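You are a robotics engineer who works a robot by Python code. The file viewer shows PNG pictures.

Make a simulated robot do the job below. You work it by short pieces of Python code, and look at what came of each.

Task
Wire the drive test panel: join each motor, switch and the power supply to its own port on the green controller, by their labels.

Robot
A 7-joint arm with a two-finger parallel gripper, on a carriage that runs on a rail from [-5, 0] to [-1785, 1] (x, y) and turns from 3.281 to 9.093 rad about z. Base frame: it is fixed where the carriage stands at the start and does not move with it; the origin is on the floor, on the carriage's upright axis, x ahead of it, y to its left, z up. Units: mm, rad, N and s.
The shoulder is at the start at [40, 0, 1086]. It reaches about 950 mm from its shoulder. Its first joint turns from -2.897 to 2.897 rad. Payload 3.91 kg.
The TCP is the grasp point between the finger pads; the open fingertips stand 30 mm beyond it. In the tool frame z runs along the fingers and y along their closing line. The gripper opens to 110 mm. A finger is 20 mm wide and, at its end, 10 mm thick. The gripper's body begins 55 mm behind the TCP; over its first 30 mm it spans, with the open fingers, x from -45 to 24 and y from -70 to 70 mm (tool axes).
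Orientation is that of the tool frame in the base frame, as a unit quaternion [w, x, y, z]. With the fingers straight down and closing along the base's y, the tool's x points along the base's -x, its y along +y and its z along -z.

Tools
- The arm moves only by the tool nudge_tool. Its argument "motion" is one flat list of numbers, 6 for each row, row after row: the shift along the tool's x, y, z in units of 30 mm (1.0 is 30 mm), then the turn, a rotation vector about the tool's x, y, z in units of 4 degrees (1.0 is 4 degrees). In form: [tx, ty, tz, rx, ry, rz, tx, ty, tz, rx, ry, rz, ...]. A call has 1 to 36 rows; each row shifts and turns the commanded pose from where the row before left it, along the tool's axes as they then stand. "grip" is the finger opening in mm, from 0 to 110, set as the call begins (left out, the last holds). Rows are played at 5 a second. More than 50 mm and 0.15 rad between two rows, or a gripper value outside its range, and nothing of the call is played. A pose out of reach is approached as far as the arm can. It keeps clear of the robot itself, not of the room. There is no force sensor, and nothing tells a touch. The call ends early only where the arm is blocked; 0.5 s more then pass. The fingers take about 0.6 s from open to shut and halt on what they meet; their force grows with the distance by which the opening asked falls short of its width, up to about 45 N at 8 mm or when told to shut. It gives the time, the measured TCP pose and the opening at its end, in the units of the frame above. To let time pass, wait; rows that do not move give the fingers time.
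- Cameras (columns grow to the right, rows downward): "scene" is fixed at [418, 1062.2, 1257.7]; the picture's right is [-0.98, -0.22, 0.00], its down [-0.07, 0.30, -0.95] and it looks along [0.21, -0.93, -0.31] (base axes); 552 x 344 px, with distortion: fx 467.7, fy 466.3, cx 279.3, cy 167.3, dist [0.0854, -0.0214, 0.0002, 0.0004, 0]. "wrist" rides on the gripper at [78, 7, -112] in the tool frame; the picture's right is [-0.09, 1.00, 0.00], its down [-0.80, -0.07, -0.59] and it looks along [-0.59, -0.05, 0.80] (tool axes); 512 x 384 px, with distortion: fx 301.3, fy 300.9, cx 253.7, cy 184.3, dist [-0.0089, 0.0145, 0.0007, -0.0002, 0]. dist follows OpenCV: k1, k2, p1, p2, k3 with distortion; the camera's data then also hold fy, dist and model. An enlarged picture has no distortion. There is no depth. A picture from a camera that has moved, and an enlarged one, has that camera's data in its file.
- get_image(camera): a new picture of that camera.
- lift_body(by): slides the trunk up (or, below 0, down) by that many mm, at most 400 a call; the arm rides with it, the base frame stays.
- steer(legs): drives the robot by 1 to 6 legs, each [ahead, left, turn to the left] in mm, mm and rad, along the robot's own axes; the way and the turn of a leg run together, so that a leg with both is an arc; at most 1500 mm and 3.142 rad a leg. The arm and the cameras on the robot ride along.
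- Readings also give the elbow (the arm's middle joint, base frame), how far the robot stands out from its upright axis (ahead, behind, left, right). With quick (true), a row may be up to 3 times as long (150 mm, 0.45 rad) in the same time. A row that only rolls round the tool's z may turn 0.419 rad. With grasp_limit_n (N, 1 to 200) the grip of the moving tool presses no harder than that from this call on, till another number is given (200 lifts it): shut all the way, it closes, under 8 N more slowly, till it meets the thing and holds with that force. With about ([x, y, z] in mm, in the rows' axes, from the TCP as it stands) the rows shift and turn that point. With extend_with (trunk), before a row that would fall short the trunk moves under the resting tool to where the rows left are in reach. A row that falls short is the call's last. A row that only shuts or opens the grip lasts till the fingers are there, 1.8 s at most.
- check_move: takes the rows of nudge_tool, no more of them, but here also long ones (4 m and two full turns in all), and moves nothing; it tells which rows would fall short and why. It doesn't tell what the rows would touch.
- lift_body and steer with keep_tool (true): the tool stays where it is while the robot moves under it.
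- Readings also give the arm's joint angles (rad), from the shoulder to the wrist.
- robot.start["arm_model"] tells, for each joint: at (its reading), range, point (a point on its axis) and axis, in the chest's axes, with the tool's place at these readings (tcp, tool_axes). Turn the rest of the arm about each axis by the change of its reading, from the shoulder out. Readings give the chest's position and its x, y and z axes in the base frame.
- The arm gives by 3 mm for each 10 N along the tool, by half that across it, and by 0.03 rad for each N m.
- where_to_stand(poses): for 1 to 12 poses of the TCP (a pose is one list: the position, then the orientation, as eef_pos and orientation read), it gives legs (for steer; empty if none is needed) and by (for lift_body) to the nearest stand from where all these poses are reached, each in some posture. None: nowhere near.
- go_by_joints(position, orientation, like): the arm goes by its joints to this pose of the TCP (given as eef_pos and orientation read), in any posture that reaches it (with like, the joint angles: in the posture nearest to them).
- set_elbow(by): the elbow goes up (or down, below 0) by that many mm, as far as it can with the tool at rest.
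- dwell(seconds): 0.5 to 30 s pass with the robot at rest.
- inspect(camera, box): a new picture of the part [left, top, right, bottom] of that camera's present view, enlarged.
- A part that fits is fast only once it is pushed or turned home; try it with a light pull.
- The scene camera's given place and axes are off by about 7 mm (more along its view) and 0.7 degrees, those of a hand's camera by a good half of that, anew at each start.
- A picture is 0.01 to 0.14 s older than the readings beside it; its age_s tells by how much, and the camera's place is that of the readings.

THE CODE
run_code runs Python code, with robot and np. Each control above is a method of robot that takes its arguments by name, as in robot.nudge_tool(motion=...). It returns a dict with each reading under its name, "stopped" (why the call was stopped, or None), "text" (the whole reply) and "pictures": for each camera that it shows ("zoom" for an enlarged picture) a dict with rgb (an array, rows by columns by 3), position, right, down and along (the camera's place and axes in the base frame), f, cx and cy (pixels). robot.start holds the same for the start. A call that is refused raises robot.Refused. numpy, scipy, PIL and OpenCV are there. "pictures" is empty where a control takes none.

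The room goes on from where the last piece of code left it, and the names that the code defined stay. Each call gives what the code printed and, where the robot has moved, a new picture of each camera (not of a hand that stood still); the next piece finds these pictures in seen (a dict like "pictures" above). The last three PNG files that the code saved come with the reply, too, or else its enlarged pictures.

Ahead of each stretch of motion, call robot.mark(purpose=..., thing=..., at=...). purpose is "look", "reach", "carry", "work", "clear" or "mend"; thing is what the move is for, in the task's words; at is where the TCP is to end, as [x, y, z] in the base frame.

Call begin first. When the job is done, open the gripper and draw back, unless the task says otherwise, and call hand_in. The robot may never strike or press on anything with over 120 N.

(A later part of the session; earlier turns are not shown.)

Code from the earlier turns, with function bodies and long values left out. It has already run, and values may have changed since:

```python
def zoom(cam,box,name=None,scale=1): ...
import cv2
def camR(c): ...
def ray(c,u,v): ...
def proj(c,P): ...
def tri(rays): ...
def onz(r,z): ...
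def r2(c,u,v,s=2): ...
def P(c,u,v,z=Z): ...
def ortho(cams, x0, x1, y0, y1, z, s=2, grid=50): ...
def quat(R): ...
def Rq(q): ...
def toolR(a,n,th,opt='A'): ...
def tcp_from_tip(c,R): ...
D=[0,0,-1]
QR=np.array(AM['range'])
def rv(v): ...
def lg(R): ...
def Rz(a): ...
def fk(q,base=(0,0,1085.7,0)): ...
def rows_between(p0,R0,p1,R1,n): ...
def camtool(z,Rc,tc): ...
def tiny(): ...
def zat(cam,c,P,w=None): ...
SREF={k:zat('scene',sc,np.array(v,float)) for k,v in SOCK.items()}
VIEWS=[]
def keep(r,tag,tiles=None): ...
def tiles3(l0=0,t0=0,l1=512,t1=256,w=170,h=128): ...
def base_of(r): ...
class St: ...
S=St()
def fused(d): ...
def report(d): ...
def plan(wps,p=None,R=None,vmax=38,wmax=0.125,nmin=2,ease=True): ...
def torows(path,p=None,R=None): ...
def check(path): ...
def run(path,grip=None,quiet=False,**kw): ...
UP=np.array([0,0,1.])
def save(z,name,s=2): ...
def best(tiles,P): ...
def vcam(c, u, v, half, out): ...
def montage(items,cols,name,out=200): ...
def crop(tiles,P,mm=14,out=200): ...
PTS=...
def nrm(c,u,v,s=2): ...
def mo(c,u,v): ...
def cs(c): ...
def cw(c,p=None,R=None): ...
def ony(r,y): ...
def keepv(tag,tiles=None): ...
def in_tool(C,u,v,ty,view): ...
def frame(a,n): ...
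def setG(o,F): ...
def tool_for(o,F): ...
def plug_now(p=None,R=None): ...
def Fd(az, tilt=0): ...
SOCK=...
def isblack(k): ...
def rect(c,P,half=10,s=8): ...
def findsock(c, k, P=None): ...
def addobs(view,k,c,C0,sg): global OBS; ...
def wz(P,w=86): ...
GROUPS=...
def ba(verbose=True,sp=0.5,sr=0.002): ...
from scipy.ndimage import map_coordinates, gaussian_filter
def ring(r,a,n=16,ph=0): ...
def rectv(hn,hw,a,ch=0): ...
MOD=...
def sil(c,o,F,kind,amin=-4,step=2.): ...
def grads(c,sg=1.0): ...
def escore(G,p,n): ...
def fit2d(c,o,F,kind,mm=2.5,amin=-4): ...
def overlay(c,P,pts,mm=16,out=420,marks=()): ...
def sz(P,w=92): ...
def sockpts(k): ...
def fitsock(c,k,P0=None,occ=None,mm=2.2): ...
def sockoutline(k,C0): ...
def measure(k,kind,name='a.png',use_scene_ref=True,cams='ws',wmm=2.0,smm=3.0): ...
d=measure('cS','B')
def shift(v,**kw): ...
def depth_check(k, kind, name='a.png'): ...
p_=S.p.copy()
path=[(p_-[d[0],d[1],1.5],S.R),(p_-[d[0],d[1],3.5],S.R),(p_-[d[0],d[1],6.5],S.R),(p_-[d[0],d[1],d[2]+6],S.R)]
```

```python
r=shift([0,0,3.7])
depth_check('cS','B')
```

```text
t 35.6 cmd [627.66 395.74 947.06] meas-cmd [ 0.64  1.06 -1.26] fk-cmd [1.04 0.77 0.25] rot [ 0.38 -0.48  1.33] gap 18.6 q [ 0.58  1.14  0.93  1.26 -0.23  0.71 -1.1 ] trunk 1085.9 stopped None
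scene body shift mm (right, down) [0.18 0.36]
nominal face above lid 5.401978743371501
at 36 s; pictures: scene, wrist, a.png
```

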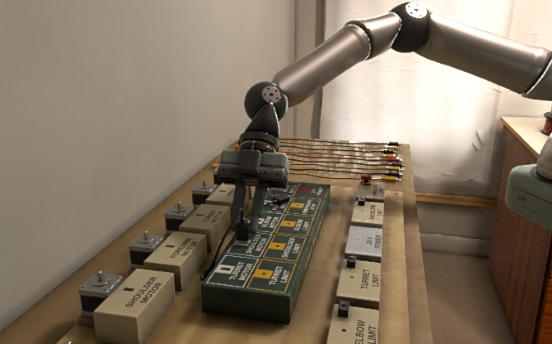

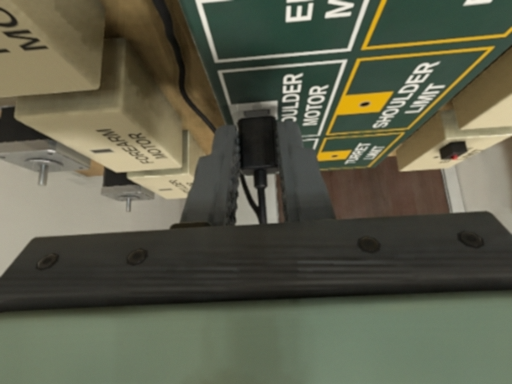

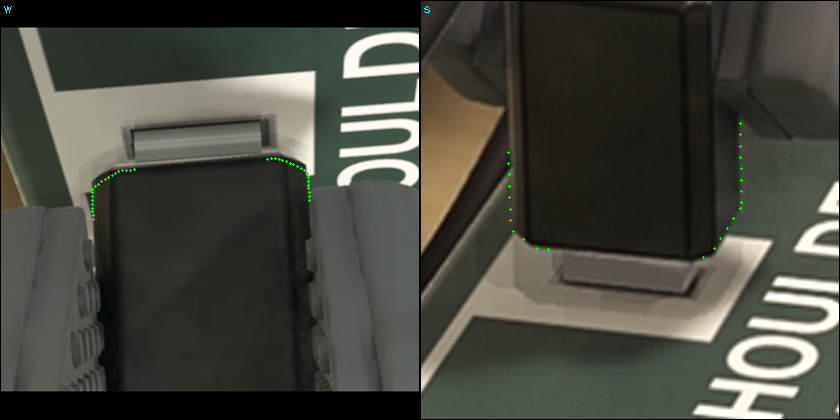

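```python
o_fix=SOCK['cS']+[0,0,5.2]
Rr=toolR(D,(-1,0,0),70,'B')
def ik(p,R,q,base,it=40,w=None):
    q=q.copy()
    for _ in range(it):
        pf,Rf,ps,ax=fk(q,base);e=np.r_[(p-pf)/300,lg(R@Rf.T)]
        if np.linalg.norm(e)<1e-4: break
        J=np.r_[np.cross(ax,pf-ps).T/300,ax.T]
        dq=J.T@np.linalg.solve(J@J.T+1e-4*np.eye(6),e);q=np.clip(q+dq*min(1,0.3/np.abs(dq).max()),QR[:,0],QR[:,1])
    return q,np.linalg.norm(e)
def simq(path,show=4):
    q=np.array(S.r['joint angles']);b=base_of(S.r)
    for i,(p,R) in enumerate(path):
        q,e=ik(p,R,q,b)
        if i%show==0 or i==len(path)-1 or e>1e-3: print(i,q,'elbow',fk(q,b)[2][3].round(),'%.3f'%e)
c_fix=o_fix+[2.5,0,15.5]
g=tcp_from_tip(c_fix,Rr);up=np.array([0,0,70.])
back=(S.p-45*S.R[:,2]+[0,0,10],S.R)
for sgn in(1,-1):
    Rm=toolR(D,(-0.7,-0.7,0),52,'A')@rv([0,0,sgn*np.pi/2])
    wps=[back,(np.array([565,385,1035.]),Rm),(g+up-[45,0,-5],Rr),(g+up,Rr),(g+up+[0,0,35],Rr),(g+up+SOCK['mS']-o_fix+[0,0,35],Rr),(g+up+SOCK['mS']-o_fix-[0,0,5],Rr)]
    path=plan(wps,wmax=0.14);print(sgn,len(path),check(path));simq(path,6)
tiny()
```

```text
1 42 every row is in reach
0 [ 0.61  1.11  0.94  1.28 -0.23  0.73 -1.1 ] elbow [ 386.   10. 1235.] 0.000
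6 [ 0.63  0.81  0.82  1.57  0.01  0.44 -0.49] elbow [ 329.    7. 1330.] 0.000
12 [0.5  0.62 0.64 1.78 0.37 0.13 0.11] elbow [ 282.   42. 1376.] 0.000
18 [ 0.57  0.65  0.81  1.92  0.72 -0.27  0.55] elbow [ 287.   30. 1373.] 0.000
24 [ 0.64  0.89  1.11  1.99  0.69 -0.88  1.18] elbow [ 342.   10. 1312.] 0.000
30 [ 0.48  1.11  1.2   1.88  0.7  -1.44  1.82] elbow [ 381.   60. 1242.] 0.000
36 [ 0.28  1.24  1.2   1.38  0.73 -1.39  1.8 ] elbow [ 382.  133. 1196.] 0.000
41 [-0.15  1.5   1.16  0.48  0.73 -1.07  1.52] elbow [ 318.  275. 1098.] 0.000
-1 30 every row is in reach
0 [ 0.61  1.11  0.94  1.28 -0.23  0.73 -1.1 ] elbow [ 386.   10. 1235.] 0.000
6 [ 0.68  0.76  0.9   1.74 -0.46  0.2  -1.24] elbow [ 314.   -2. 1345.] 0.000
12 [-0.3   0.51 -0.22  1.93 -0.29 -0.25 -1.6 ] elbow [ 193.  169. 1400.] 0.000
18 [-1.12  1.01 -1.13  1.87  0.15 -0.12 -2.02] elbow [  53.  350. 1275.] 0.000
24 [-0.96  1.27 -1.24  1.36  0.16  0.21 -2.05] elbow [ 112.  379. 1187.] 0.000
29 [-0.58  1.53 -1.28  0.48  0.18  0.65 -1.88] elbow [ 245.  338. 1092.] 0.000
at 36 s; pictures: scene, wrist
```

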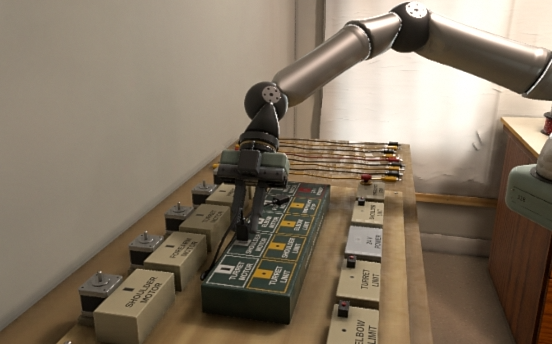

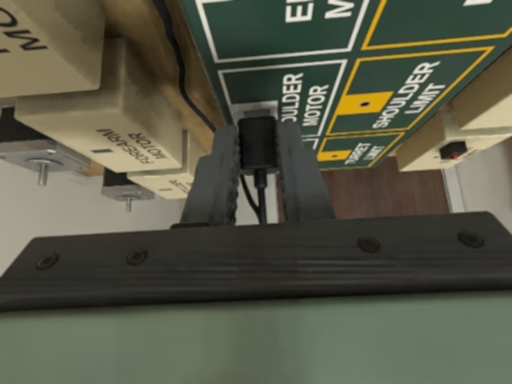

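```python
def boxpts(x0,x1,y0,y1,z0,z1,st=8):
    g=[np.linspace(a,b,max(2,int(np.ceil((b-a)/st))+1)) for a,b in((x0,x1),(y0,y1),(z0,z1))]
    P=np.stack(np.meshgrid(*g),-1).reshape(-1,3)
    return P[(P[:,0]==x0)|(P[:,0]==x1)|(P[:,1]==y0)|(P[:,1]==y1)|(P[:,2]==z0)|(P[:,2]==z1)]
def handpts(gap):
    h=gap/2;Pp={}
    Pp['finger']=np.vstack([boxpts(-10,10,*sorted((s_*h,s_*(h+10))),0,30,5) for s_ in(1,-1)]+[boxpts(-12,12,*sorted((s_*h,s_*(h+17))),-50,0,6) for s_ in(1,-1)])
    Pp['body']=np.vstack([boxpts(-24,24,-58,58,-110,-55),boxpts(-45,-24,-22,22,-96,-57)])
    Pp['wrist']=np.vstack([ring(42,z,16) for z in range(-250,-109,14)])
    Rb=np.array([[0.8,0,0.59],[0,1,0],[-0.59,0,0.8]]).T
    Pp['cam']=np.vstack([boxpts(-17,17,-24,24,-14,14)@Rb.T+[100,7,-143],np.linspace([40,0,-135],[95,7,-145],8)])
    return Pp
BOX={'table':(338,905,-452,800,0,851.2),'board':(371,800,16,660,851,863.5),'ctrl':(524,646,123,546,863,907.5),'wall':(905,1000,-900,1200,0,2500)}
for k in GROUPS[2]:
    y=SOCK[k][1];BOX[k]=(694,751,y-51,y+51,863,907.4);BOX['mot'+k]=(751,797,y-22,y+22,863,918);BOX['shaft'+k]=(770,779,y-4,y+4,863,936)
for k in GROUPS[3]:
    y=SOCK[k][1];BOX[k]=(411,468,y-51,y+51,863,891.7)
    if k=='sES': BOX['mush']=(437,465,y-52,y-22,891,918)
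    elif k!='sP': BOX['sw'+k]=(448,463,y-47,y-24,891,908)
def plugbox(k,extra=0):
    x,y,z=SOCK[k];hx,hy=(10,7) if isblack(k) else (7,7);BOX['plug'+k]=(x-hx,x+hx,y-hy,y+hy,z,z+38+extra)
def clear(path,gap,skip=(),lim=12):
    Hp=handpts(gap);res={}
    for part,Pt in Hp.items():
        Wp=np.concatenate([p+Pt@R.T for p,R in path]);n=len(Pt)
        for k,b in BOX.items():
            if k in skip: continue
            q=np.maximum(np.array(b[0::2])-Wp,Wp-np.array(b[1::2]));dd=np.linalg.norm(np.maximum(q,0),axis=1)+np.minimum(q.max(1),0)
            i=dd.argmin()
            if dd[i]<lim: res[(part,k)]=(round(float(dd[i]),1),int(i//n))
    return res
plugbox('cS',5)
Rm=toolR(D,(-0.7,-0.7,0),52,'A')@rv([0,0,-np.pi/2])
wps=[back,(np.array([570,385,1030.]),Rm),(g+up-[40,0,0],Rr)]
path=plan(wps,wmax=0.14);print(len(path),clear(path,32,lim=25))
robot.mark(purpose='reach',thing='black plug standing in the SHOULDER MOTOR port, from the robot side',at=list(g))
run([(S.p,S.R)],grip=32)
r=run(path)
print(r['elbow'])
zs=sz(SOCK['cS']+[0,0,30],130);save(zs,'a.png')
```

```text
22 {('finger', 'plugcS'): (5.2, 0)}
t 36.2 cmd [627.66 395.74 947.06] meas-cmd [-0.86  0.16 -1.16] fk-cmd [-0.33  0.39 -0.89] rot [-2.76  1.69  3.62] gap 32.8 q [ 0.58  1.14  0.93  1.26 -0.23  0.71 -1.1 ] trunk 1086.0 stopped None
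t 41.1 cmd [ 561.15  417.52 1008.44] meas-cmd [-1.65  0.48 -0.14] fk-cmd [-0.9   0.54 -1.57] rot [ 3.28 -0.87  2.29] gap 32.8 q [-1.19  1.25 -1.27  1.8   0.1  -0.02 -1.93] trunk 1086.0 stopped None
[25.2, 385.9, 1193.4]
at 41 s; pictures: scene, wrist, a.png
```

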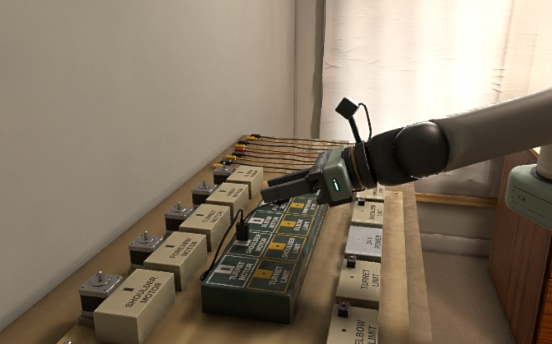

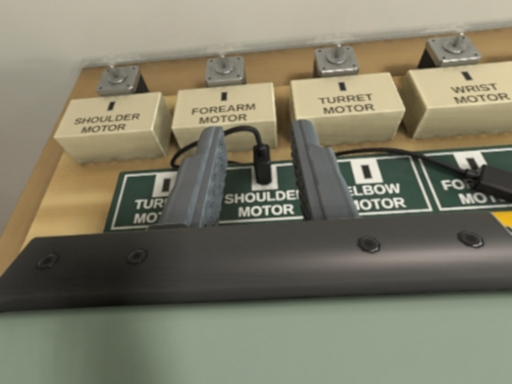

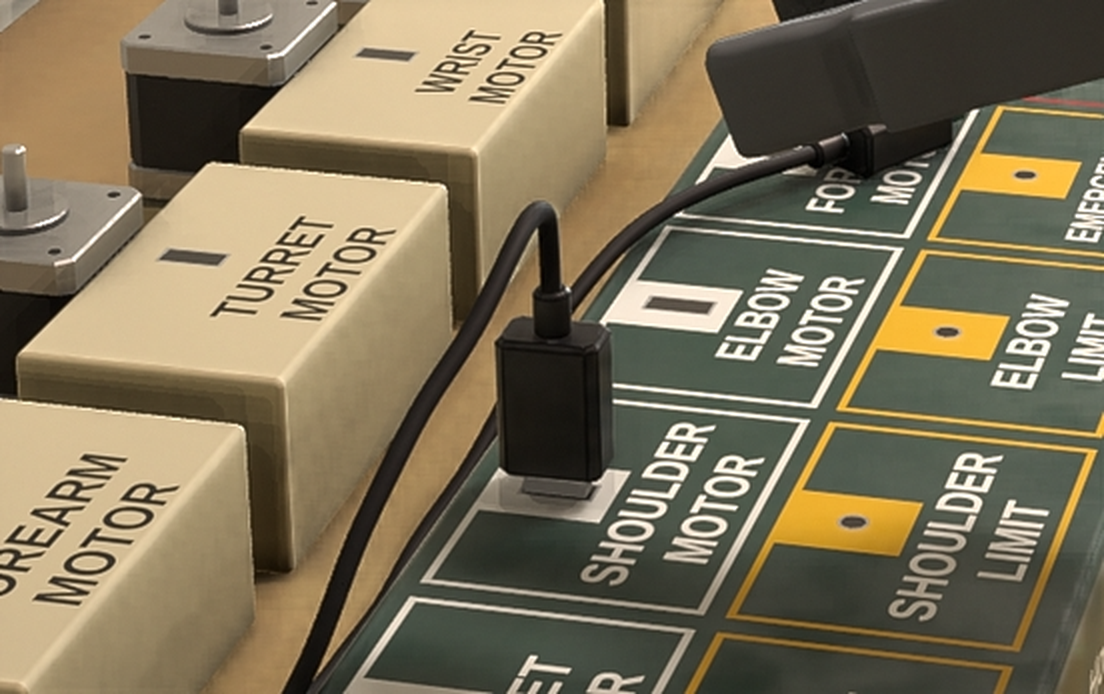

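```python
def addview(tag,keys,sg=0.0004,name='b.png',mm=4):
    v=keepv(tag);i=len(VIEWS)-1;items=[]
    for k in keys:
        c=wz(SOCK[k]);C0=fitsock(c,k,mm=mm);print(k,C0-SOCK[k],end='; ');addobs(i,k,c,C0,sg)
        items.append((k,overlay(c,C0,np.zeros((0,2)),mm=10,out=150,marks=[sockoutline(k,C0)])))
    montage(items,8,name,150);return i
iv=addview('before regrip',['mS','mF','mT','mW','cE'])
names,sd=ba()
for k,s_ in zip(names,sd): 
    if k in('cS','mS','mF','mE','sEL','Y1'): print(k,PTS[k],s_)
```

```text
mS [1.95 0.43 0.  ]; mF [1.97 0.08 0.  ]; mT [ 1.81 -0.61  0.  ]; mW [ 1.72 -1.64  0.  ]; cE [ 1.35 -0.28  0.  ]; cost 17.3 n 109 wrist [ 1.98 -8.87 -4.72] [-4.   -1.31  3.4 ] sd [1.56 1.21 0.98] [0.29 0.21 0.41] 
scene [-11.52  -8.43  -2.87] [ 1.16 -2.86  0.69] finger [ 1.   -0.08 -0.23]
dv [[ 1.3  -0.05  0.05 -0.29 -0.32  0.34]
 [-0.74 -0.23  0.66  0.32 -0.13 -0.02]
 [ 1.2   0.15 -0.1   0.4   0.31  0.03]
 [ 1.37 -0.38  0.46 -0.21 -0.19 -0.41]]
large []
Y1 [370.11 -79.71 858.39] [0.41 0.36 0.5 ]
cS [627.23 417.7  907.91] [0.47 0.47 0.57]
mE [734.36  91.12 907.75] [0.9  0.97 0.63]
mF [734.68 455.46 907.8 ] [0.72 0.57 0.61]
mS [734.78 576.87 907.81] [0.72 0.85 0.62]
sEL [451.09 576.84 892.  ] [0.66 0.86 0.7 ]
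at 41 s; pictures: b.png
```

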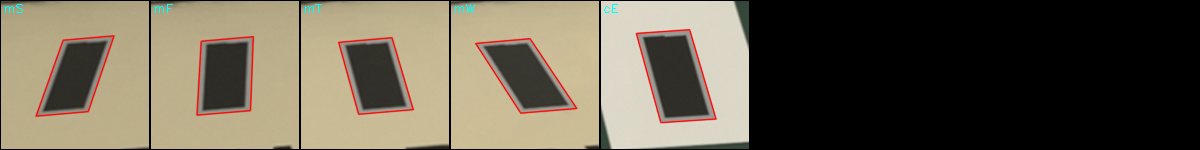

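```python
o_fix=SOCK['cS']+[0,0,5.2];c_fix=o_fix+[2.5,0,15.5];g=tcp_from_tip(c_fix,Rr)
print(clear([(S.p-[0,0,70],S.R),(g,Rr)],32))
z0=S.r['chest position'][2]
r=robot.lift_body(by=-70);print(r['text']);S.r=r
S.p=S.p+[0,0,r['chest position'][2]-z0]
r=run(plan([(g,Rr)],vmax=14))
F_fix=frame(D,(0,-1,0))
items=[]
for cam in 'ws':
    c=wz(o_fix+[0,0,8],110) if cam=='w' else sz(o_fix+[0,0,8])
    sh,pts=fit2d(c,o_fix,F_fix,'B',amin=-30);print(sh/(c['f']/((o_fix-c['position'])@c['along'])));items.append((cam,overlay(c,o_fix+[0,0,8],pts,mm=26)))
montage(items,2,'a.png',420)
```

```text
{('finger', 'ctrl'): (11.3, 0), ('finger', 'plugcS'): (8.8, 1), ('body', 'ctrl'): (8.6, 1)}
time: 42.5
eef_pos: [561.7, 418.3, 939.1]
orientation: [-0.002, 0.819, 0.0, 0.574]
finger_gap: 32.8
joint angles: [-1.194, 1.257, -1.269, 1.799, 0.031, -0.016, -1.859]
elbow: [28.5, 385.3, 1122.9]
trunk travel left (down, up): [-461.0, 129.0]
robot x, y, heading: [1.8, 2.2, 0.501]
stands out: [733.0, 1807.0, 1059.0, 209.0]
chest position: [-0.4, 0.4, 1016.1]
chest axes: [[0.878, 0.4786, 0.0], [-0.4786, 0.878, 0.0], [0.0, 0.0, 1.0]]
t 43.8 cmd [601.54 417.7  938.87] meas-cmd [ 0.06  0.8  -1.37] fk-cmd [-0.33  0.64 -2.21] rot [ 3.28 -0.87  2.29] gap 32.8 q [-1.08  1.26 -1.24  1.7   0.01 -0.01 -1.87] trunk 1016.1 stopped None
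[-0.83 -0.69]
[-0.06  0.18]
at 44 s; pictures: scene, wrist, a.png
```

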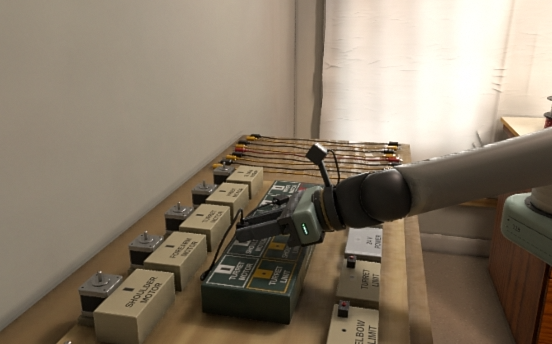

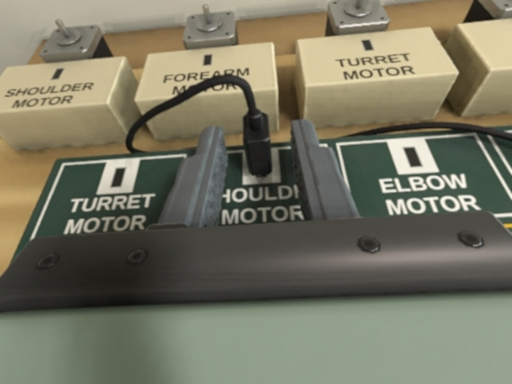

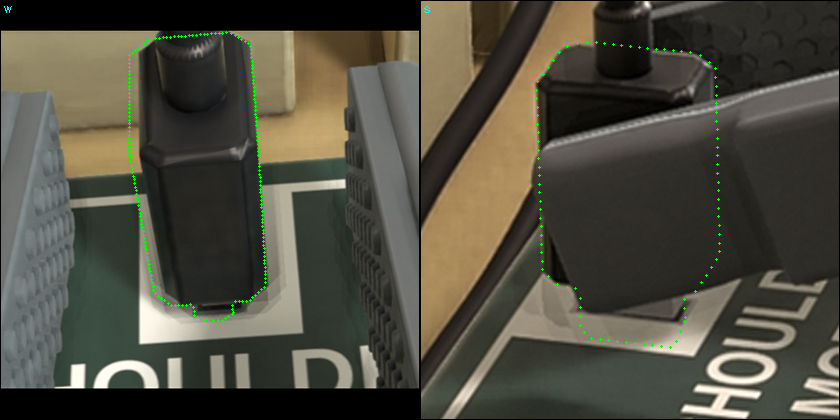

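```python
run([(S.p,S.R)],grip=0)
setG(o_fix+[0,0,0.8],F_fix)
robot.mark(purpose='carry',thing='black plug to the SHOULDER MOTOR',at=list(tool_for(SOCK['mS'],F_fix)[0]))
r=run([(S.p+[0,0,h],S.R) for h in(2,5,9,15)])
o,F=plug_now();items=[]
for cam in 'ws':
    c=wz(o+[0,0,4],110) if cam=='w' else sz(o+[0,0,4])
    sh,pts=fit2d(c,o,F,'B',amin=-30);print(sh/(c['f']/((o-c['position'])@c['along'])));items.append((cam,overlay(c,o+[0,0,6],pts,mm=26)))
montage(items,2,'a.png',420)
```

```text
t 44.4 cmd [601.54 417.7  938.87] meas-cmd [ 0.16  0.4  -1.17] fk-cmd [-0.21  0.57 -1.87] rot [ 3.28 -0.87  2.29] gap 12.0 q [-1.08  1.26 -1.24  1.7   0.01 -0.01 -1.86] trunk 1016.1 stopped None
t 45.5 cmd [601.54 417.7  953.87] meas-cmd [-0.64 -0.4  -0.57] fk-cmd [-1.29  0.51 -1.62] rot [ 2.79  0.77 -0.49] gap 12.0 q [-1.09  1.22 -1.24  1.7  -0.02  0.   -1.88] trunk 1016.1 stopped None
[ 0.01 -0.26]
[0.79 0.73]
at 46 s; pictures: scene, wrist, a.png
```

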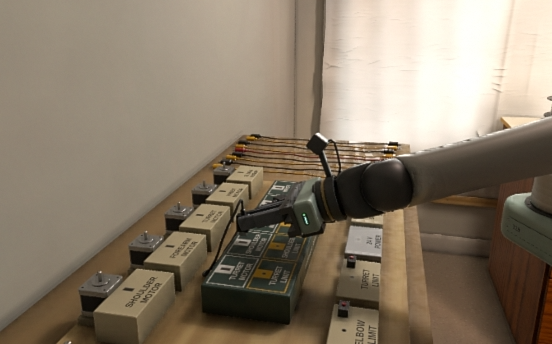

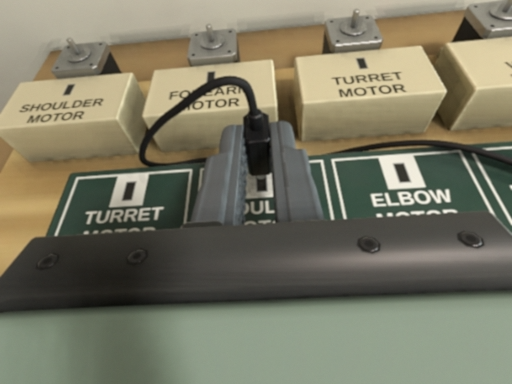

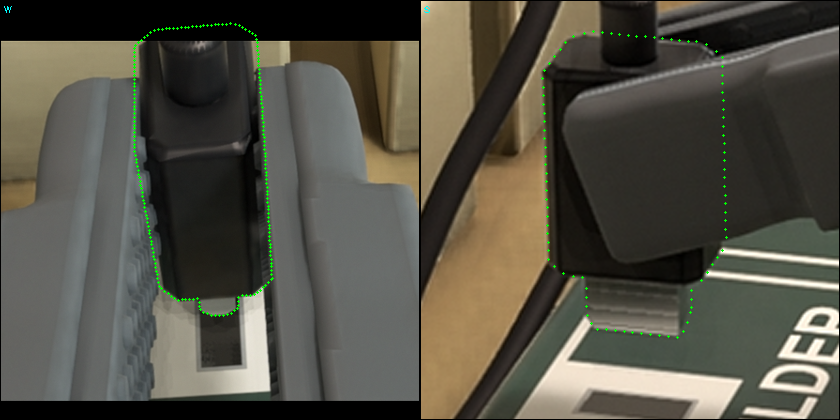

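```python
MOD['B']['body']=np.r_[rectv(5.9,9.2,0,2),rectv(6.7,10,-1,2.2),rectv(6.7,10,-26.6,2.2),rectv(5.9,9.2,-27.5,2)]
t=SOCK['mS']
wps=[tool_for((665,470,t[2]+38),F_fix),tool_for((725,565,t[2]+30),F_fix),tool_for(t+[0,0,15.5],F_fix)]
path=plan(wps,vmax=20);print(len(path),check(path+[tool_for(t-[0,0,7],F_fix)]),clear(path+[tool_for(t,F_fix)],12,skip=['plugcS']))
del BOX['plugcS']
r=run(path);print(r['elbow'])
d=measure('mS','B')
```

```text
12 every row is in reach {('finger', 'mS'): (5.7, 12), ('body', 'ctrl'): (9.2, 12)}
t 48.4 cmd [709.09 576.87 948.27] meas-cmd [-0.29  1.53 -0.67] fk-cmd [ 0.11  1.51 -0.43] rot [ 2.78  1.92 -0.49] gap 12.0 q [-0.57  1.48 -1.19  0.46  0.08  0.68 -1.89] trunk 1014.5 stopped None
[245.5, 332.3, 1033.0]
w plug shift mm [ 0.18 -0.37] socket shift mm [-0.21 -0.65]
s plug shift mm [0.37 0.42] socket shift mm [ 0.01 -0.03]
tip - socket [-0.03 -0.36  5.33] correction [-0.03 -0.36 -0.67] resid [ 0.01  0.11 -0.09 -0.08]
at 48 s; pictures: scene, wrist, a.png
```

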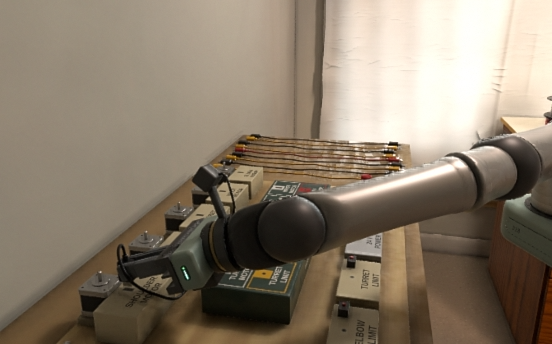

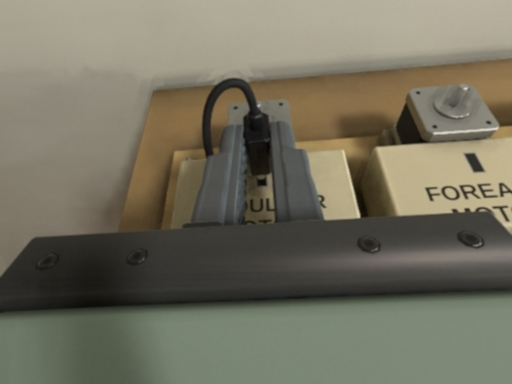

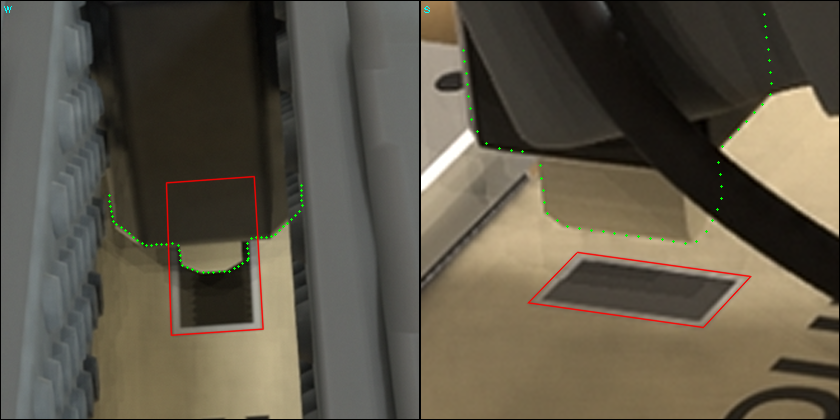

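```python
def press(k,kind,d,over,label):
    L=MOD[kind]['L'];p_=S.p.copy();S.seat=p_-[d[0],d[1],d[2]+L]
    robot.mark(purpose='work',thing=label,at=list(S.seat))
    hs=[max(d[2]*0.4,0.5),d[2]-0.3]+list(np.linspace(d[2]+2.5,d[2]+L+over,int(np.ceil((L+over-2.5)/3))+1))
    return run([(p_-[d[0],d[1],h],S.R) for h in hs])
def seatview(k,kind,name='a.png'):
    P=SOCK[k]+[0,0,5];F=plug_now()[1];items=[]
    for cam in 'ws':
        c=wz(P) if cam=='w' else sz(P)
        p,n,X,part=sil(c,SOCK[k],F,kind,-8);m=~part;G=grads(c);kk=c['f']/((P-c['position'])@c['along'])
        if cam=='s':
            hs=np.arange(-1.5,10,0.1);J=proj(c,SOCK[k]+UP)[0]-proj(c,SOCK[k])[0]
            Sx=np.array([h*J+[du*kk,0] for h in hs for du in np.arange(-.6,.61,.2)]);j=escore(G,p[m][None]+Sx[:,None],n[m][None]).mean(1).argmax()
            print('gap to lid by scene %.1f'%hs[j//7])
        items.append((cam,overlay(c,P,p[m] if cam=='s' else np.zeros((0,2)),mm=19)))
    montage(items,2,name,420)
r=press('mS','B',d,4.5,'press the black plug home in the SHOULDER MOTOR')
seatview('mS','B')
```

```text
t 50.0 cmd [709.12 577.23 928.94] meas-cmd [0.18 0.47 3.56] fk-cmd [ 0.35 -0.05  3.99] rot [  5.41 -13.65   6.23] gap 12.0 q [-0.58  1.51 -1.21  0.48  0.07  0.65 -1.85] trunk 1014.5 stopped None
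gap to lid by scene 0.3
at 50 s; pictures: scene, wrist, a.png
```

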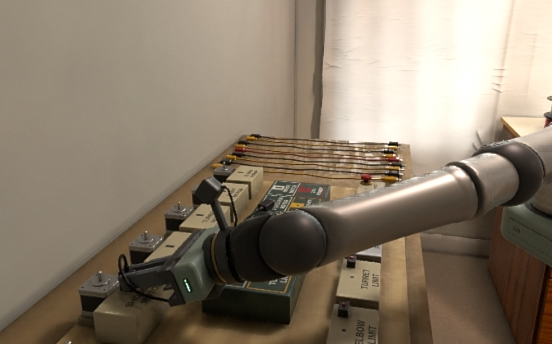

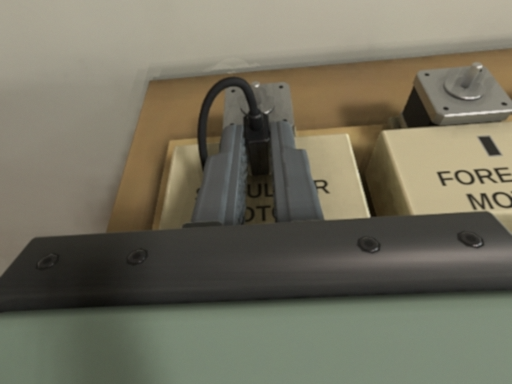

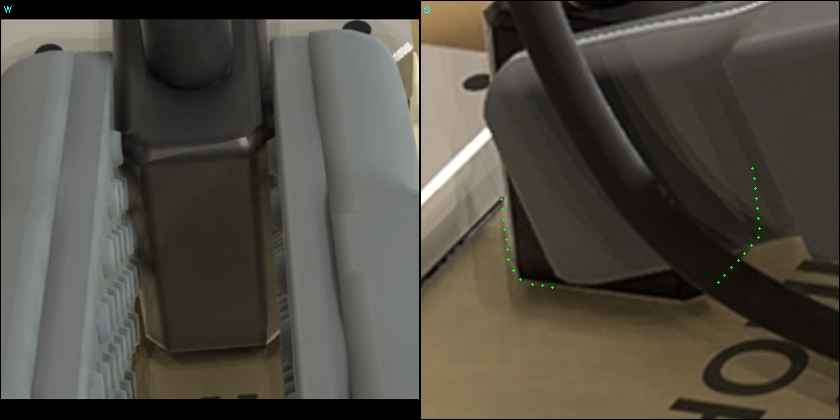

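```python
cA=sz(SOCK['mS']+[0,0,5])
r=shift([0,0,-2.0])
seatview('mS','B')
cB=sz(SOCK['mS']+[0,0,5])
montage([('before',overlay(cA,SOCK['mS']+[0,0,2],np.zeros((0,2)),mm=14)),('after',overlay(cB,SOCK['mS']+[0,0,2],np.zeros((0,2)),mm=14))],2,'b.png',420)
```

```text
t 50.5 cmd [709.12 577.23 926.94] meas-cmd [0.18 0.47 5.46] fk-cmd [-0.76  0.66  4.33] rot [  5.41 -13.65   6.23] gap 12.0 q [-0.58  1.51 -1.21  0.48  0.07  0.65 -1.84] trunk 1013.9 stopped None
gap to lid by scene 0.1
at 51 s; pictures: scene, wrist, a.png, b.png
```

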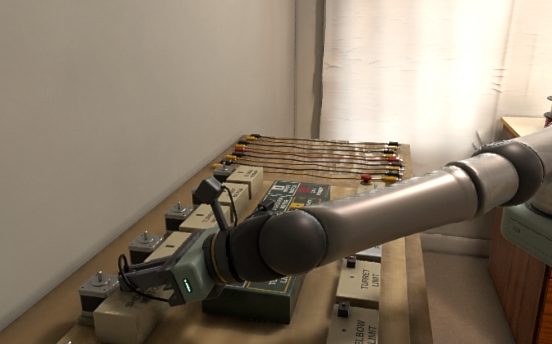

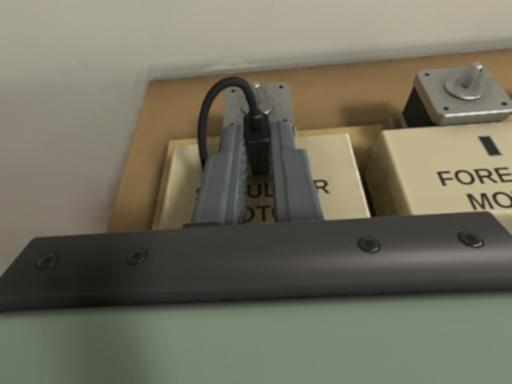

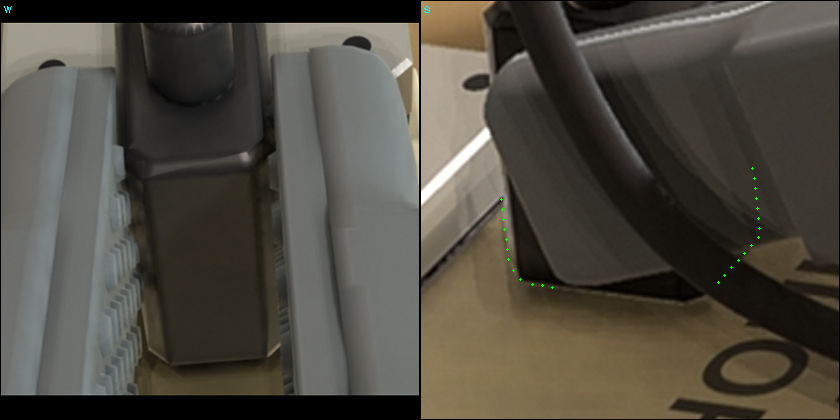

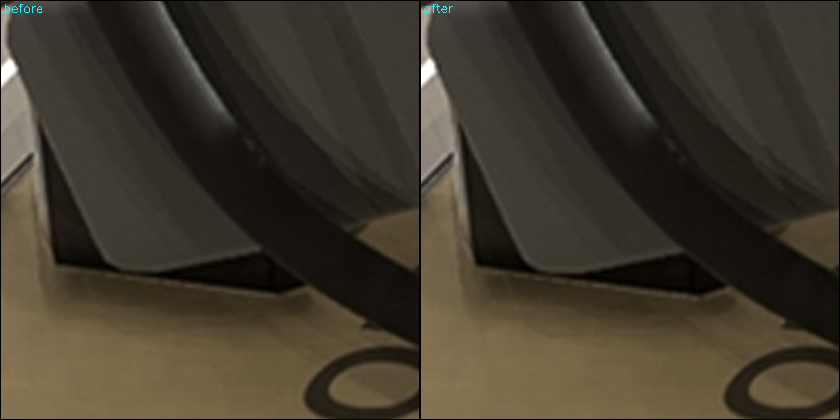

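```python
def pull(h=1.5):
    robot.mark(purpose='work',thing='light pull on the plug',at=list(S.seat+[0,0,h]))
    return run([((S.p+S.seat)/2+[0,0,1],S.R),(S.seat+[0,0,h],S.R)])
r=pull(1.4)
seatview('mS','B')
```

```text
t 51.1 cmd [709.12 577.23 934.84] meas-cmd [ 0.58  0.57 -2.04] fk-cmd [ 0.22  1.48 -1.33] rot [3.77 0.77 5.08] gap 12.0 q [-0.58  1.5  -1.2   0.48  0.07  0.65 -1.86] trunk 1013.6 stopped None
gap to lid by scene 0.1
at 51 s; pictures: scene, wrist, a.png
```

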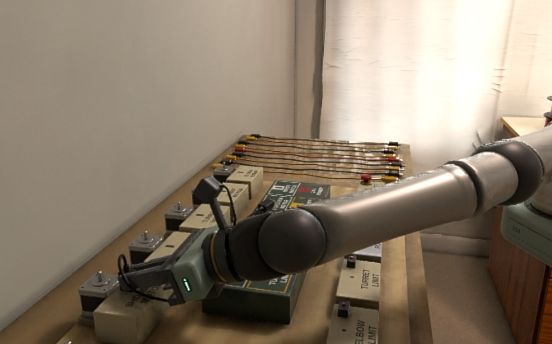

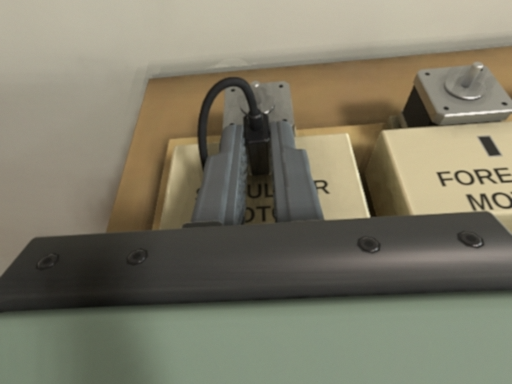

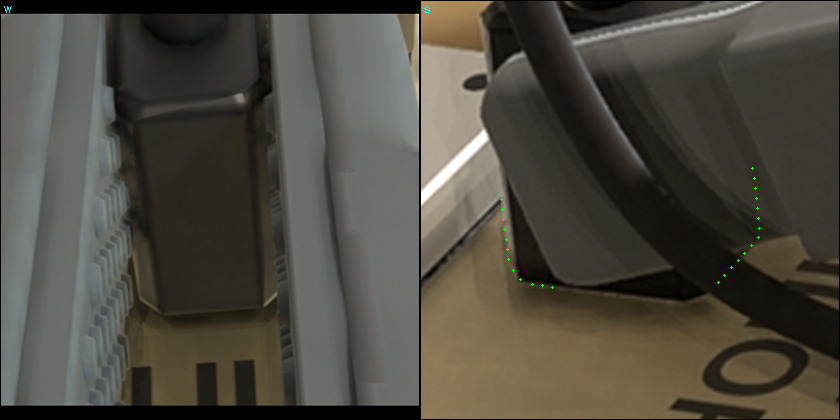

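```python
zs=sz((605,240,914),110);save(zs,'a.png')
```

```text
at 51 s; pictures: a.png
```

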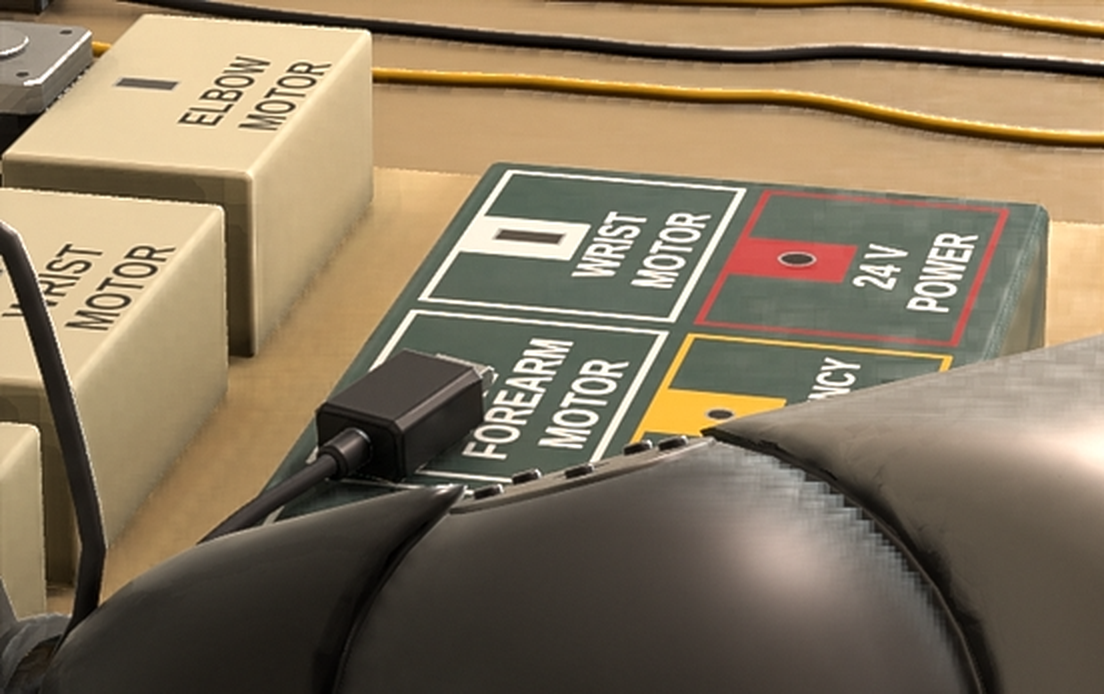

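```python
def sil2(c,o,F,kind,step=2.5):
    M=MOD[kind];H={}
    for k in('pin','body','tail'):
        uv=proj(c,o+M[k]@F.T);H[k]=cv2.convexHull(uv.astype(np.float32))[:,0]
    pts=[];nr=[]
    for k in H:
        uv=H[k].astype(float)
        for i in range(len(uv)):
            a,b=uv[i],uv[(i+1)%len(uv)];L=np.linalg.norm(b-a)
            if L<1: continue
            n=max(int(L/step),1)
            for t in (np.arange(n)+.5)/n:
                p=a+(b-a)*t
                if any(cv2.pointPolygonTest(H[j],(float(p[0]),float(p[1])),True)>-1.5 for j in H if j!=k): continue
                pts.append(p);nr.append(np.array([b[1]-a[1],a[0]-b[0]])/L)
    return np.array(pts),np.array(nr)
def Fl(az,side=False):
    a=np.array([np.cos(np.radians(az)),np.sin(np.radians(az)),0]);return frame(a,np.cross(UP,a) if side else UP)
def fitlying(c,o,az,kind,mm=6,daz=12,side=False):
    # o = centre of the body's front face; returns the refined o (same height) and heading
    o=np.array(o,float);G=grads(c,1.5);kk=c['f']/((o-c['position'])@c['along']);mid=o-12*Fl(az)[:,2]
    for rad,st,das,sg in((mm*kk,max(1,mm*kk/16),np.arange(-daz,daz+.1,2),2.0),(3,0.5,np.arange(-2,2.1,0.5),1.0),(1,0.25,np.arange(-.5,.6,0.25),1.0)):
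        G=grads(c,sg);g=np.arange(-rad,rad+1e-6,st);Sx=np.stack(np.meshgrid(g,g),-1).reshape(-1,2);b=(-1,)
        for da in das:
            F=Fl(az+da,side);p,n=sil2(c,mid+12*F[:,2],F,kind);s_=escore(G,p[None]+Sx[:,None],n[None]).mean(1)
            if s_.max()>b[0]: b=(s_.max(),da,Sx[s_.argmax()])
        az+=b[1];mid=onz(ray(c,*(proj(c,mid)[0]+b[2])),mid[2])
    F=Fl(az,side);o=mid+12*F[:,2];return o,az,overlay(c,mid,sil2(c,o,F,kind)[0],mm=30)
ZL=SOCK['cS'][2]
a_=onz(r2(zs,445,360),ZL+13.4);b_=onz(r2(zs,362,410),ZL+13.4);az=np.degrees(np.arctan2(*(a_-b_)[1::-1]));print(a_,b_,az)
o2,az2,im=fitlying(zs,[a_[0],a_[1],ZL+6.7],az,'B');print(o2,az2);montage([('s',im)],1,'a.png',420)
def grasp_pose(o,az,th,opt,zsurf,back,clr=1.3):
    a=Fl(az)[:,2];R=toolR(a,UP,th,opt);c=np.array(o,float)-back*a;c[2]=zsurf+clr+10*np.cos(np.radians(th));return tcp_from_tip(c,R),R
g,Rg=grasp_pose(o2,az2,62,'B',ZL,13)
plugbox('mS',10)
wps=[(S.p+[-45,0,10],S.R),(S.p+[-90,-60,75],S.R@rv(0.12*lg(S.R.T@Rg))),(g+[0,10,55],Rg)]
path=plan(wps,vmax=32);print(len(path),check(path+[(g,Rg)]),clear(path+[(g,Rg)],30));simq(path,6)
```

```text
[619.68 267.89 921.31] [628.66 294.51 921.31] -108.63696946030946
[621.69 267.75 914.61] -104.63696946030946
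21 would fall short: row 16, 17, 18, 19, 20, 21, 22 (row 16: joint 7 at its end (1 is at the shoulder); short by 13.0 mm and 0.122 rad; another posture of the arm reaches the last pose; with extend_with the robot looks for a place from which the rows are in reach) {('finger', 'ctrl'): (1.7, 21), ('finger', 'mS'): (9.6, 0), ('finger', 'plugmS'): (7.7, 0), ('body', 'ctrl'): (11.2, 0)}
0 [-0.66  1.47 -1.2   0.63  0.07  0.6  -1.86] elbow [ 218.  353. 1040.] 0.000
6 [-0.78  0.89 -0.82  1.3  -0.04  0.43 -2.52] elbow [ 151.  311. 1232.] 0.000
11 [-0.16  0.72  0.02  1.19 -0.39  0.91 -3.  ] elbow [ 255.  190. 1276.] 0.003
12 [ 0.06  0.76  0.38  1.14 -0.62  1.08 -3.  ] elbow [ 290.  156. 1263.] 0.008
13 [ 0.24  0.88  0.76  1.07 -0.87  1.29 -3.  ] elbow [ 328.  124. 1235.] 0.020
14 [ 0.35  1.05  1.16  0.99 -1.18  1.56 -3.  ] elbow [ 364.  103. 1189.] 0.056
15 [ 0.37  1.22  1.46  0.91 -1.45  1.8  -3.  ] elbow [ 385.  104. 1142.] 0.149
16 [ 0.33  1.28  1.56  0.82 -1.56  1.93 -3.  ] elbow [ 388.  116. 1124.] 0.282
17 [ 0.29  1.29  1.53  0.71 -1.57  2.01 -3.  ] elbow [ 385.  132. 1119.] 0.428
18 [ 0.22  1.28  1.41  0.56 -1.5   2.01 -3.  ] elbow [ 377.  155. 1119.] 0.604
19 [ 0.13  1.29  1.3   0.35 -1.48  2.01 -3.  ] elbow [ 365.  187. 1109.] 0.804
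20 [ 0.11  1.29  1.25  0.31 -1.46  2.01 -3.  ] elbow [ 363.  193. 1106.] 0.842
at 51 s; pictures: scene, wrist, a.png
```

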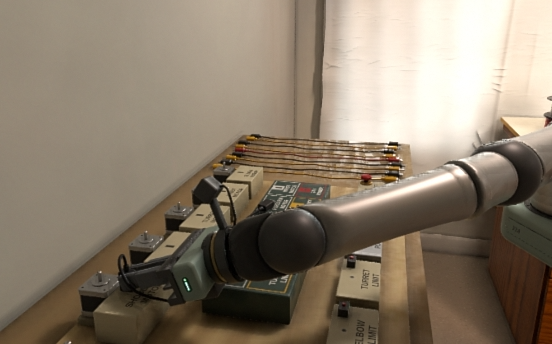

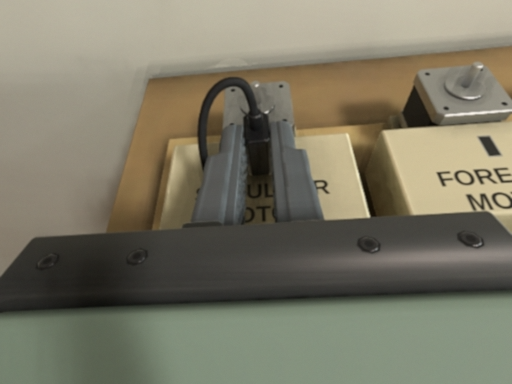

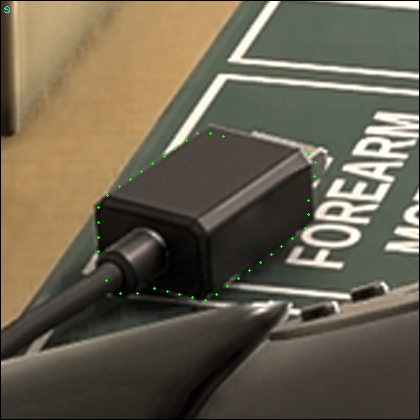

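```python
def swing(z0,z1):
    v=np.cross(z0,z1);s=np.linalg.norm(v)
    return np.zeros(3) if s<1e-9 else v/s*np.arctan2(s,z0@z1)
def rollway(R0_,R1_,extra=0):
    w=swing(R0_[:,2],R1_[:,2]);tw=lg((rv(w)@R0_).T@R1_)[2]+2*np.pi*extra
    return (lambda s,t=None: rv(w*s)@R0_@rv([0,0,tw*(s if t is None else t)])),tw
f,tw=rollway(S.R,Rg,1);print(tw)
pA=S.p+[-45,0,10];pB=S.p+[-85,-50,80];pC=g+[0,10,55]
wps=[(pA,S.R),(pB,f(0.15,0.08)),(pB+(pC-pB)*0.25+[0,0,25],f(0.45,0.3)),(pB+(pC-pB)*0.5+[0,0,35],f(0.7,0.53)),(pB+(pC-pB)*0.75+[0,0,28],f(0.88,0.76)),(pC,Rg)]
path=plan(wps,vmax=32,wmax=0.145);print(len(path),np.abs(np.linalg.norm(np.array(torows(path)).reshape(-1,6)[:,3:],axis=1)).max()*4/57.3,check(path+[(g,Rg)]),clear(path+[(g,Rg)],30));simq(path,6)
tiny()
```

```text
4.6180410940818035
37 0.1444841515878794 would fall short: row 12, 13, 14, 15, 16 (row 12: the arm is stretched; short by 11.0 mm and 0.244 rad; another posture of the arm reaches the last pose; with extend_with the robot looks for a place from which the rows are in reach) {('finger', 'ctrl'): (1.7, 37), ('finger', 'mS'): (9.3, 0), ('finger', 'plugmS'): (7.6, 0), ('body', 'ctrl'): (10.9, 0)}
0 [-0.67  1.47 -1.2   0.64  0.07  0.59 -1.87] elbow [ 218.  354. 1040.] 0.000
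6 [-0.85  1.15 -1.15  1.01  0.25  0.76 -1.69] elbow [ 149.  356. 1155.] 0.000
12 [-0.69  1.16 -1.21  0.78  0.45  1.19 -1.04] elbow [ 199.  335. 1153.] 0.000
18 [-0.48  1.21 -1.24  0.48  0.6   1.6  -0.25] elbow [ 265.  298. 1137.] 0.000
21 [-0.3   1.26 -1.22  0.18  0.68  1.82  0.23] elbow [ 316.  256. 1119.] 0.005
22 [-0.38  1.23 -1.25  0.36  0.68  1.77  0.29] elbow [ 295.  274. 1130.] 0.012
23 [-0.31  1.25 -1.26  0.25  0.72  1.85  0.46] elbow [ 313.  257. 1123.] 0.138
24 [-0.32  1.25 -1.3   0.29  0.75  1.86  0.57] elbow [ 311.  259. 1125.] 0.076
25 [-0.32  1.25 -1.34  0.32  0.79  1.88  0.69] elbow [ 311.  260. 1125.] 0.044
26 [-0.32  1.26 -1.38  0.33  0.83  1.9   0.81] elbow [ 312.  259. 1123.] 0.035
27 [-0.31  1.27 -1.43  0.33  0.88  1.93  0.94] elbow [ 315.  256. 1121.] 0.030
28 [-0.3   1.28 -1.47  0.33  0.92  1.95  1.07] elbow [ 318.  254. 1119.] 0.038
29 [-0.28  1.29 -1.5   0.31  0.97  1.98  1.22] elbow [ 323.  248. 1116.] 0.058
30 [-0.25  1.3  -1.53  0.28  1.    2.01  1.36] elbow [ 330.  241. 1113.] 0.094
31 [-0.22  1.31 -1.52  0.24  1.02  2.01  1.52] elbow [ 338.  232. 1110.] 0.148
32 [-0.18  1.32 -1.49  0.19  1.    2.01  1.68] elbow [ 345.  223. 1107.] 0.171
33 [-0.2   1.32 -1.47  0.25  0.96  2.01  1.79] elbow [ 341.  229. 1105.] 0.017
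34 [-0.18  1.32 -1.38  0.23  0.89  2.01  1.95] elbow [ 347.  222. 1102.] 0.058
35 [-0.21  1.31 -1.36  0.32  0.86  2.01  2.02] elbow [ 340.  232. 1103.] 0.013
36 [-0.22  1.31 -1.36  0.35  0.85  2.01  2.07] elbow [ 338.  235. 1104.] 0.002
at 51 s; pictures: scene, wrist
```

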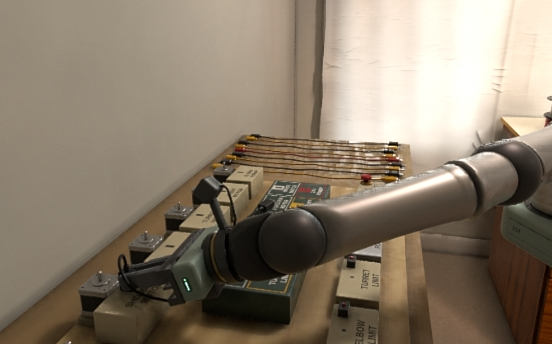

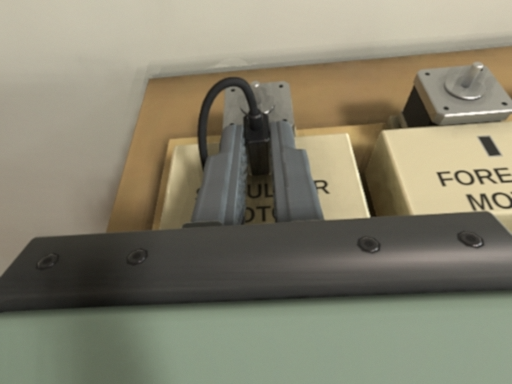

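```python
def trunk(by):
    z0=S.r['chest position'][2];r=robot.lift_body(by=by);S.r=r;S.p=S.p+[0,0,r['chest position'][2]-z0]
    print('trunk',r['chest position'][2],'meas-cmd',np.array(r['eef_pos'])-S.p,r['stopped']);return r
robot.mark(purpose='clear',thing='black plug in the SHOULDER MOTOR',at=list(S.p+[-60,-5,100]))
run([(S.p,S.R)],grip=28,quiet=True)
r=run(plan([(S.p+[-60,-5,10],S.R)],vmax=22))
trunk(95)
f,tw=rollway(S.R,Rg,1)
pB=S.p.copy();pC=g+[0,10,50];dlt=pC-pB
wps=[(pB+dlt*0.3+[-25,0,12],f(0.25)),(pB+dlt*0.6+[-30,0,22],f(0.5)),(pB+dlt*0.85+[-15,0,20],f(0.75)),(pC,Rg)]
path=plan(wps,vmax=32,wmax=0.145);print(len(path),check(path+[(g,Rg)]),clear(path+[(g,Rg)],30));simq(path,6)
zs=sz(SOCK['mS']+[0,0,15],110);save(zs,'a.png',1.3)
```

```text
t 53.3 cmd [649.12 572.23 944.84] meas-cmd [-0.02 -0.53 -0.54] fk-cmd [ 1.96 -1.86 -0.23] rot [-3.93 -0.87  2.13] gap 27.5 q [-0.85  1.41 -1.24  0.93  0.11  0.48 -1.89] trunk 1015.2 stopped None
trunk 1109.8 meas-cmd [ 0.38 -0.83 -0.94] None
35 every row is in reach {('finger', 'ctrl'): (1.7, 35)}
0 [-0.85  1.41 -1.24  0.94  0.13  0.51 -1.84] elbow [ 152.  379. 1158.] 0.000
6 [-0.91  1.32 -1.25  1.11  0.41  0.64 -1.35] elbow [ 131.  379. 1193.] 0.000
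12 [-0.9   1.27 -1.31  1.21  0.65  0.82 -0.79] elbow [ 133.  374. 1211.] 0.000
18 [-0.82  1.3  -1.4   1.18  0.8   1.1  -0.12] elbow [ 162.  366. 1205.] 0.000
24 [-0.68  1.36 -1.47  1.07  0.9   1.39  0.63] elbow [ 212.  349. 1186.] 0.000
30 [-0.49  1.44 -1.53  0.81  0.96  1.69  1.49] elbow [ 273.  313. 1158.] 0.000
34 [-0.36  1.47 -1.52  0.63  1.02  1.84  1.98] elbow [ 311.  279. 1148.] 0.000
at 55 s; pictures: scene, wrist, a.png
```

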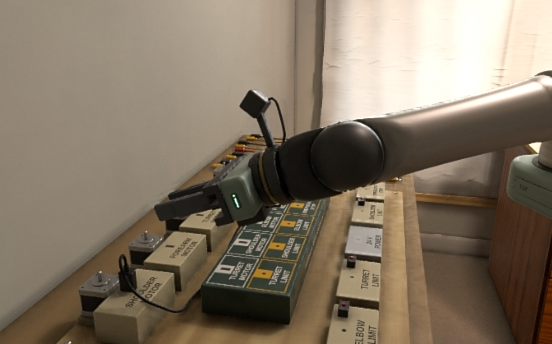

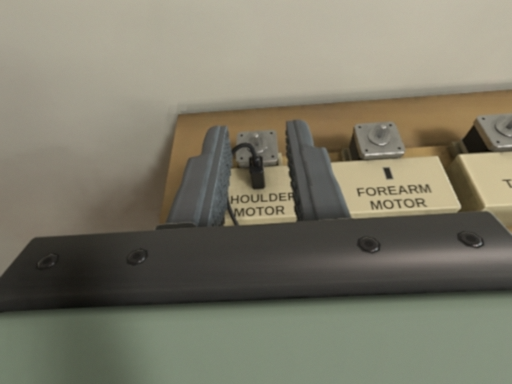

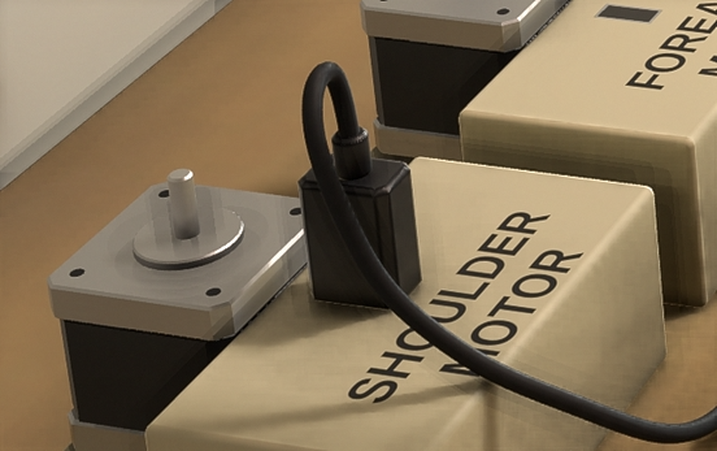

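```python
robot.mark(purpose='reach',thing='shoulder motor cable, second plug',at=list(g))
r=run(path,grip=34)
def look_lying(o,az,kind,mm=6,daz=12,scene=True,side=False):
    mid=np.array(o)-12*Fl(az)[:,2]
    c=wz(mid,110);o1,az1,im1=fitlying(c,o,az,kind,mm,daz,side);print('wrist',o1,az1);it=[('w',im1)]
    if scene:
        c=sz(mid);o3,az3,im3=fitlying(c,o1,az1,kind,2.5,2,side);print('scene',o3,az3);it.append(('s',im3))
    montage(it,2,'a.png',420);return o1,az1
o2,az2=look_lying(o2,az2,'B')
```

```text
t 62.5 cmd [628.53 303.95 990.39] meas-cmd [-0.43  0.95 -1.69] fk-cmd [-0.45  0.03  0.06] rot [ 0.26 -1.6  -2.82] gap 33.7 q [-0.36  1.46 -1.5   0.64  1.    1.83  1.98] trunk 1109.4 stopped None
wrist [630.61 272.27 914.61] -97.88696946030946
scene [629.75 278.13 914.61] -100.63696946030946
at 62 s; pictures: scene, wrist, a.png
```

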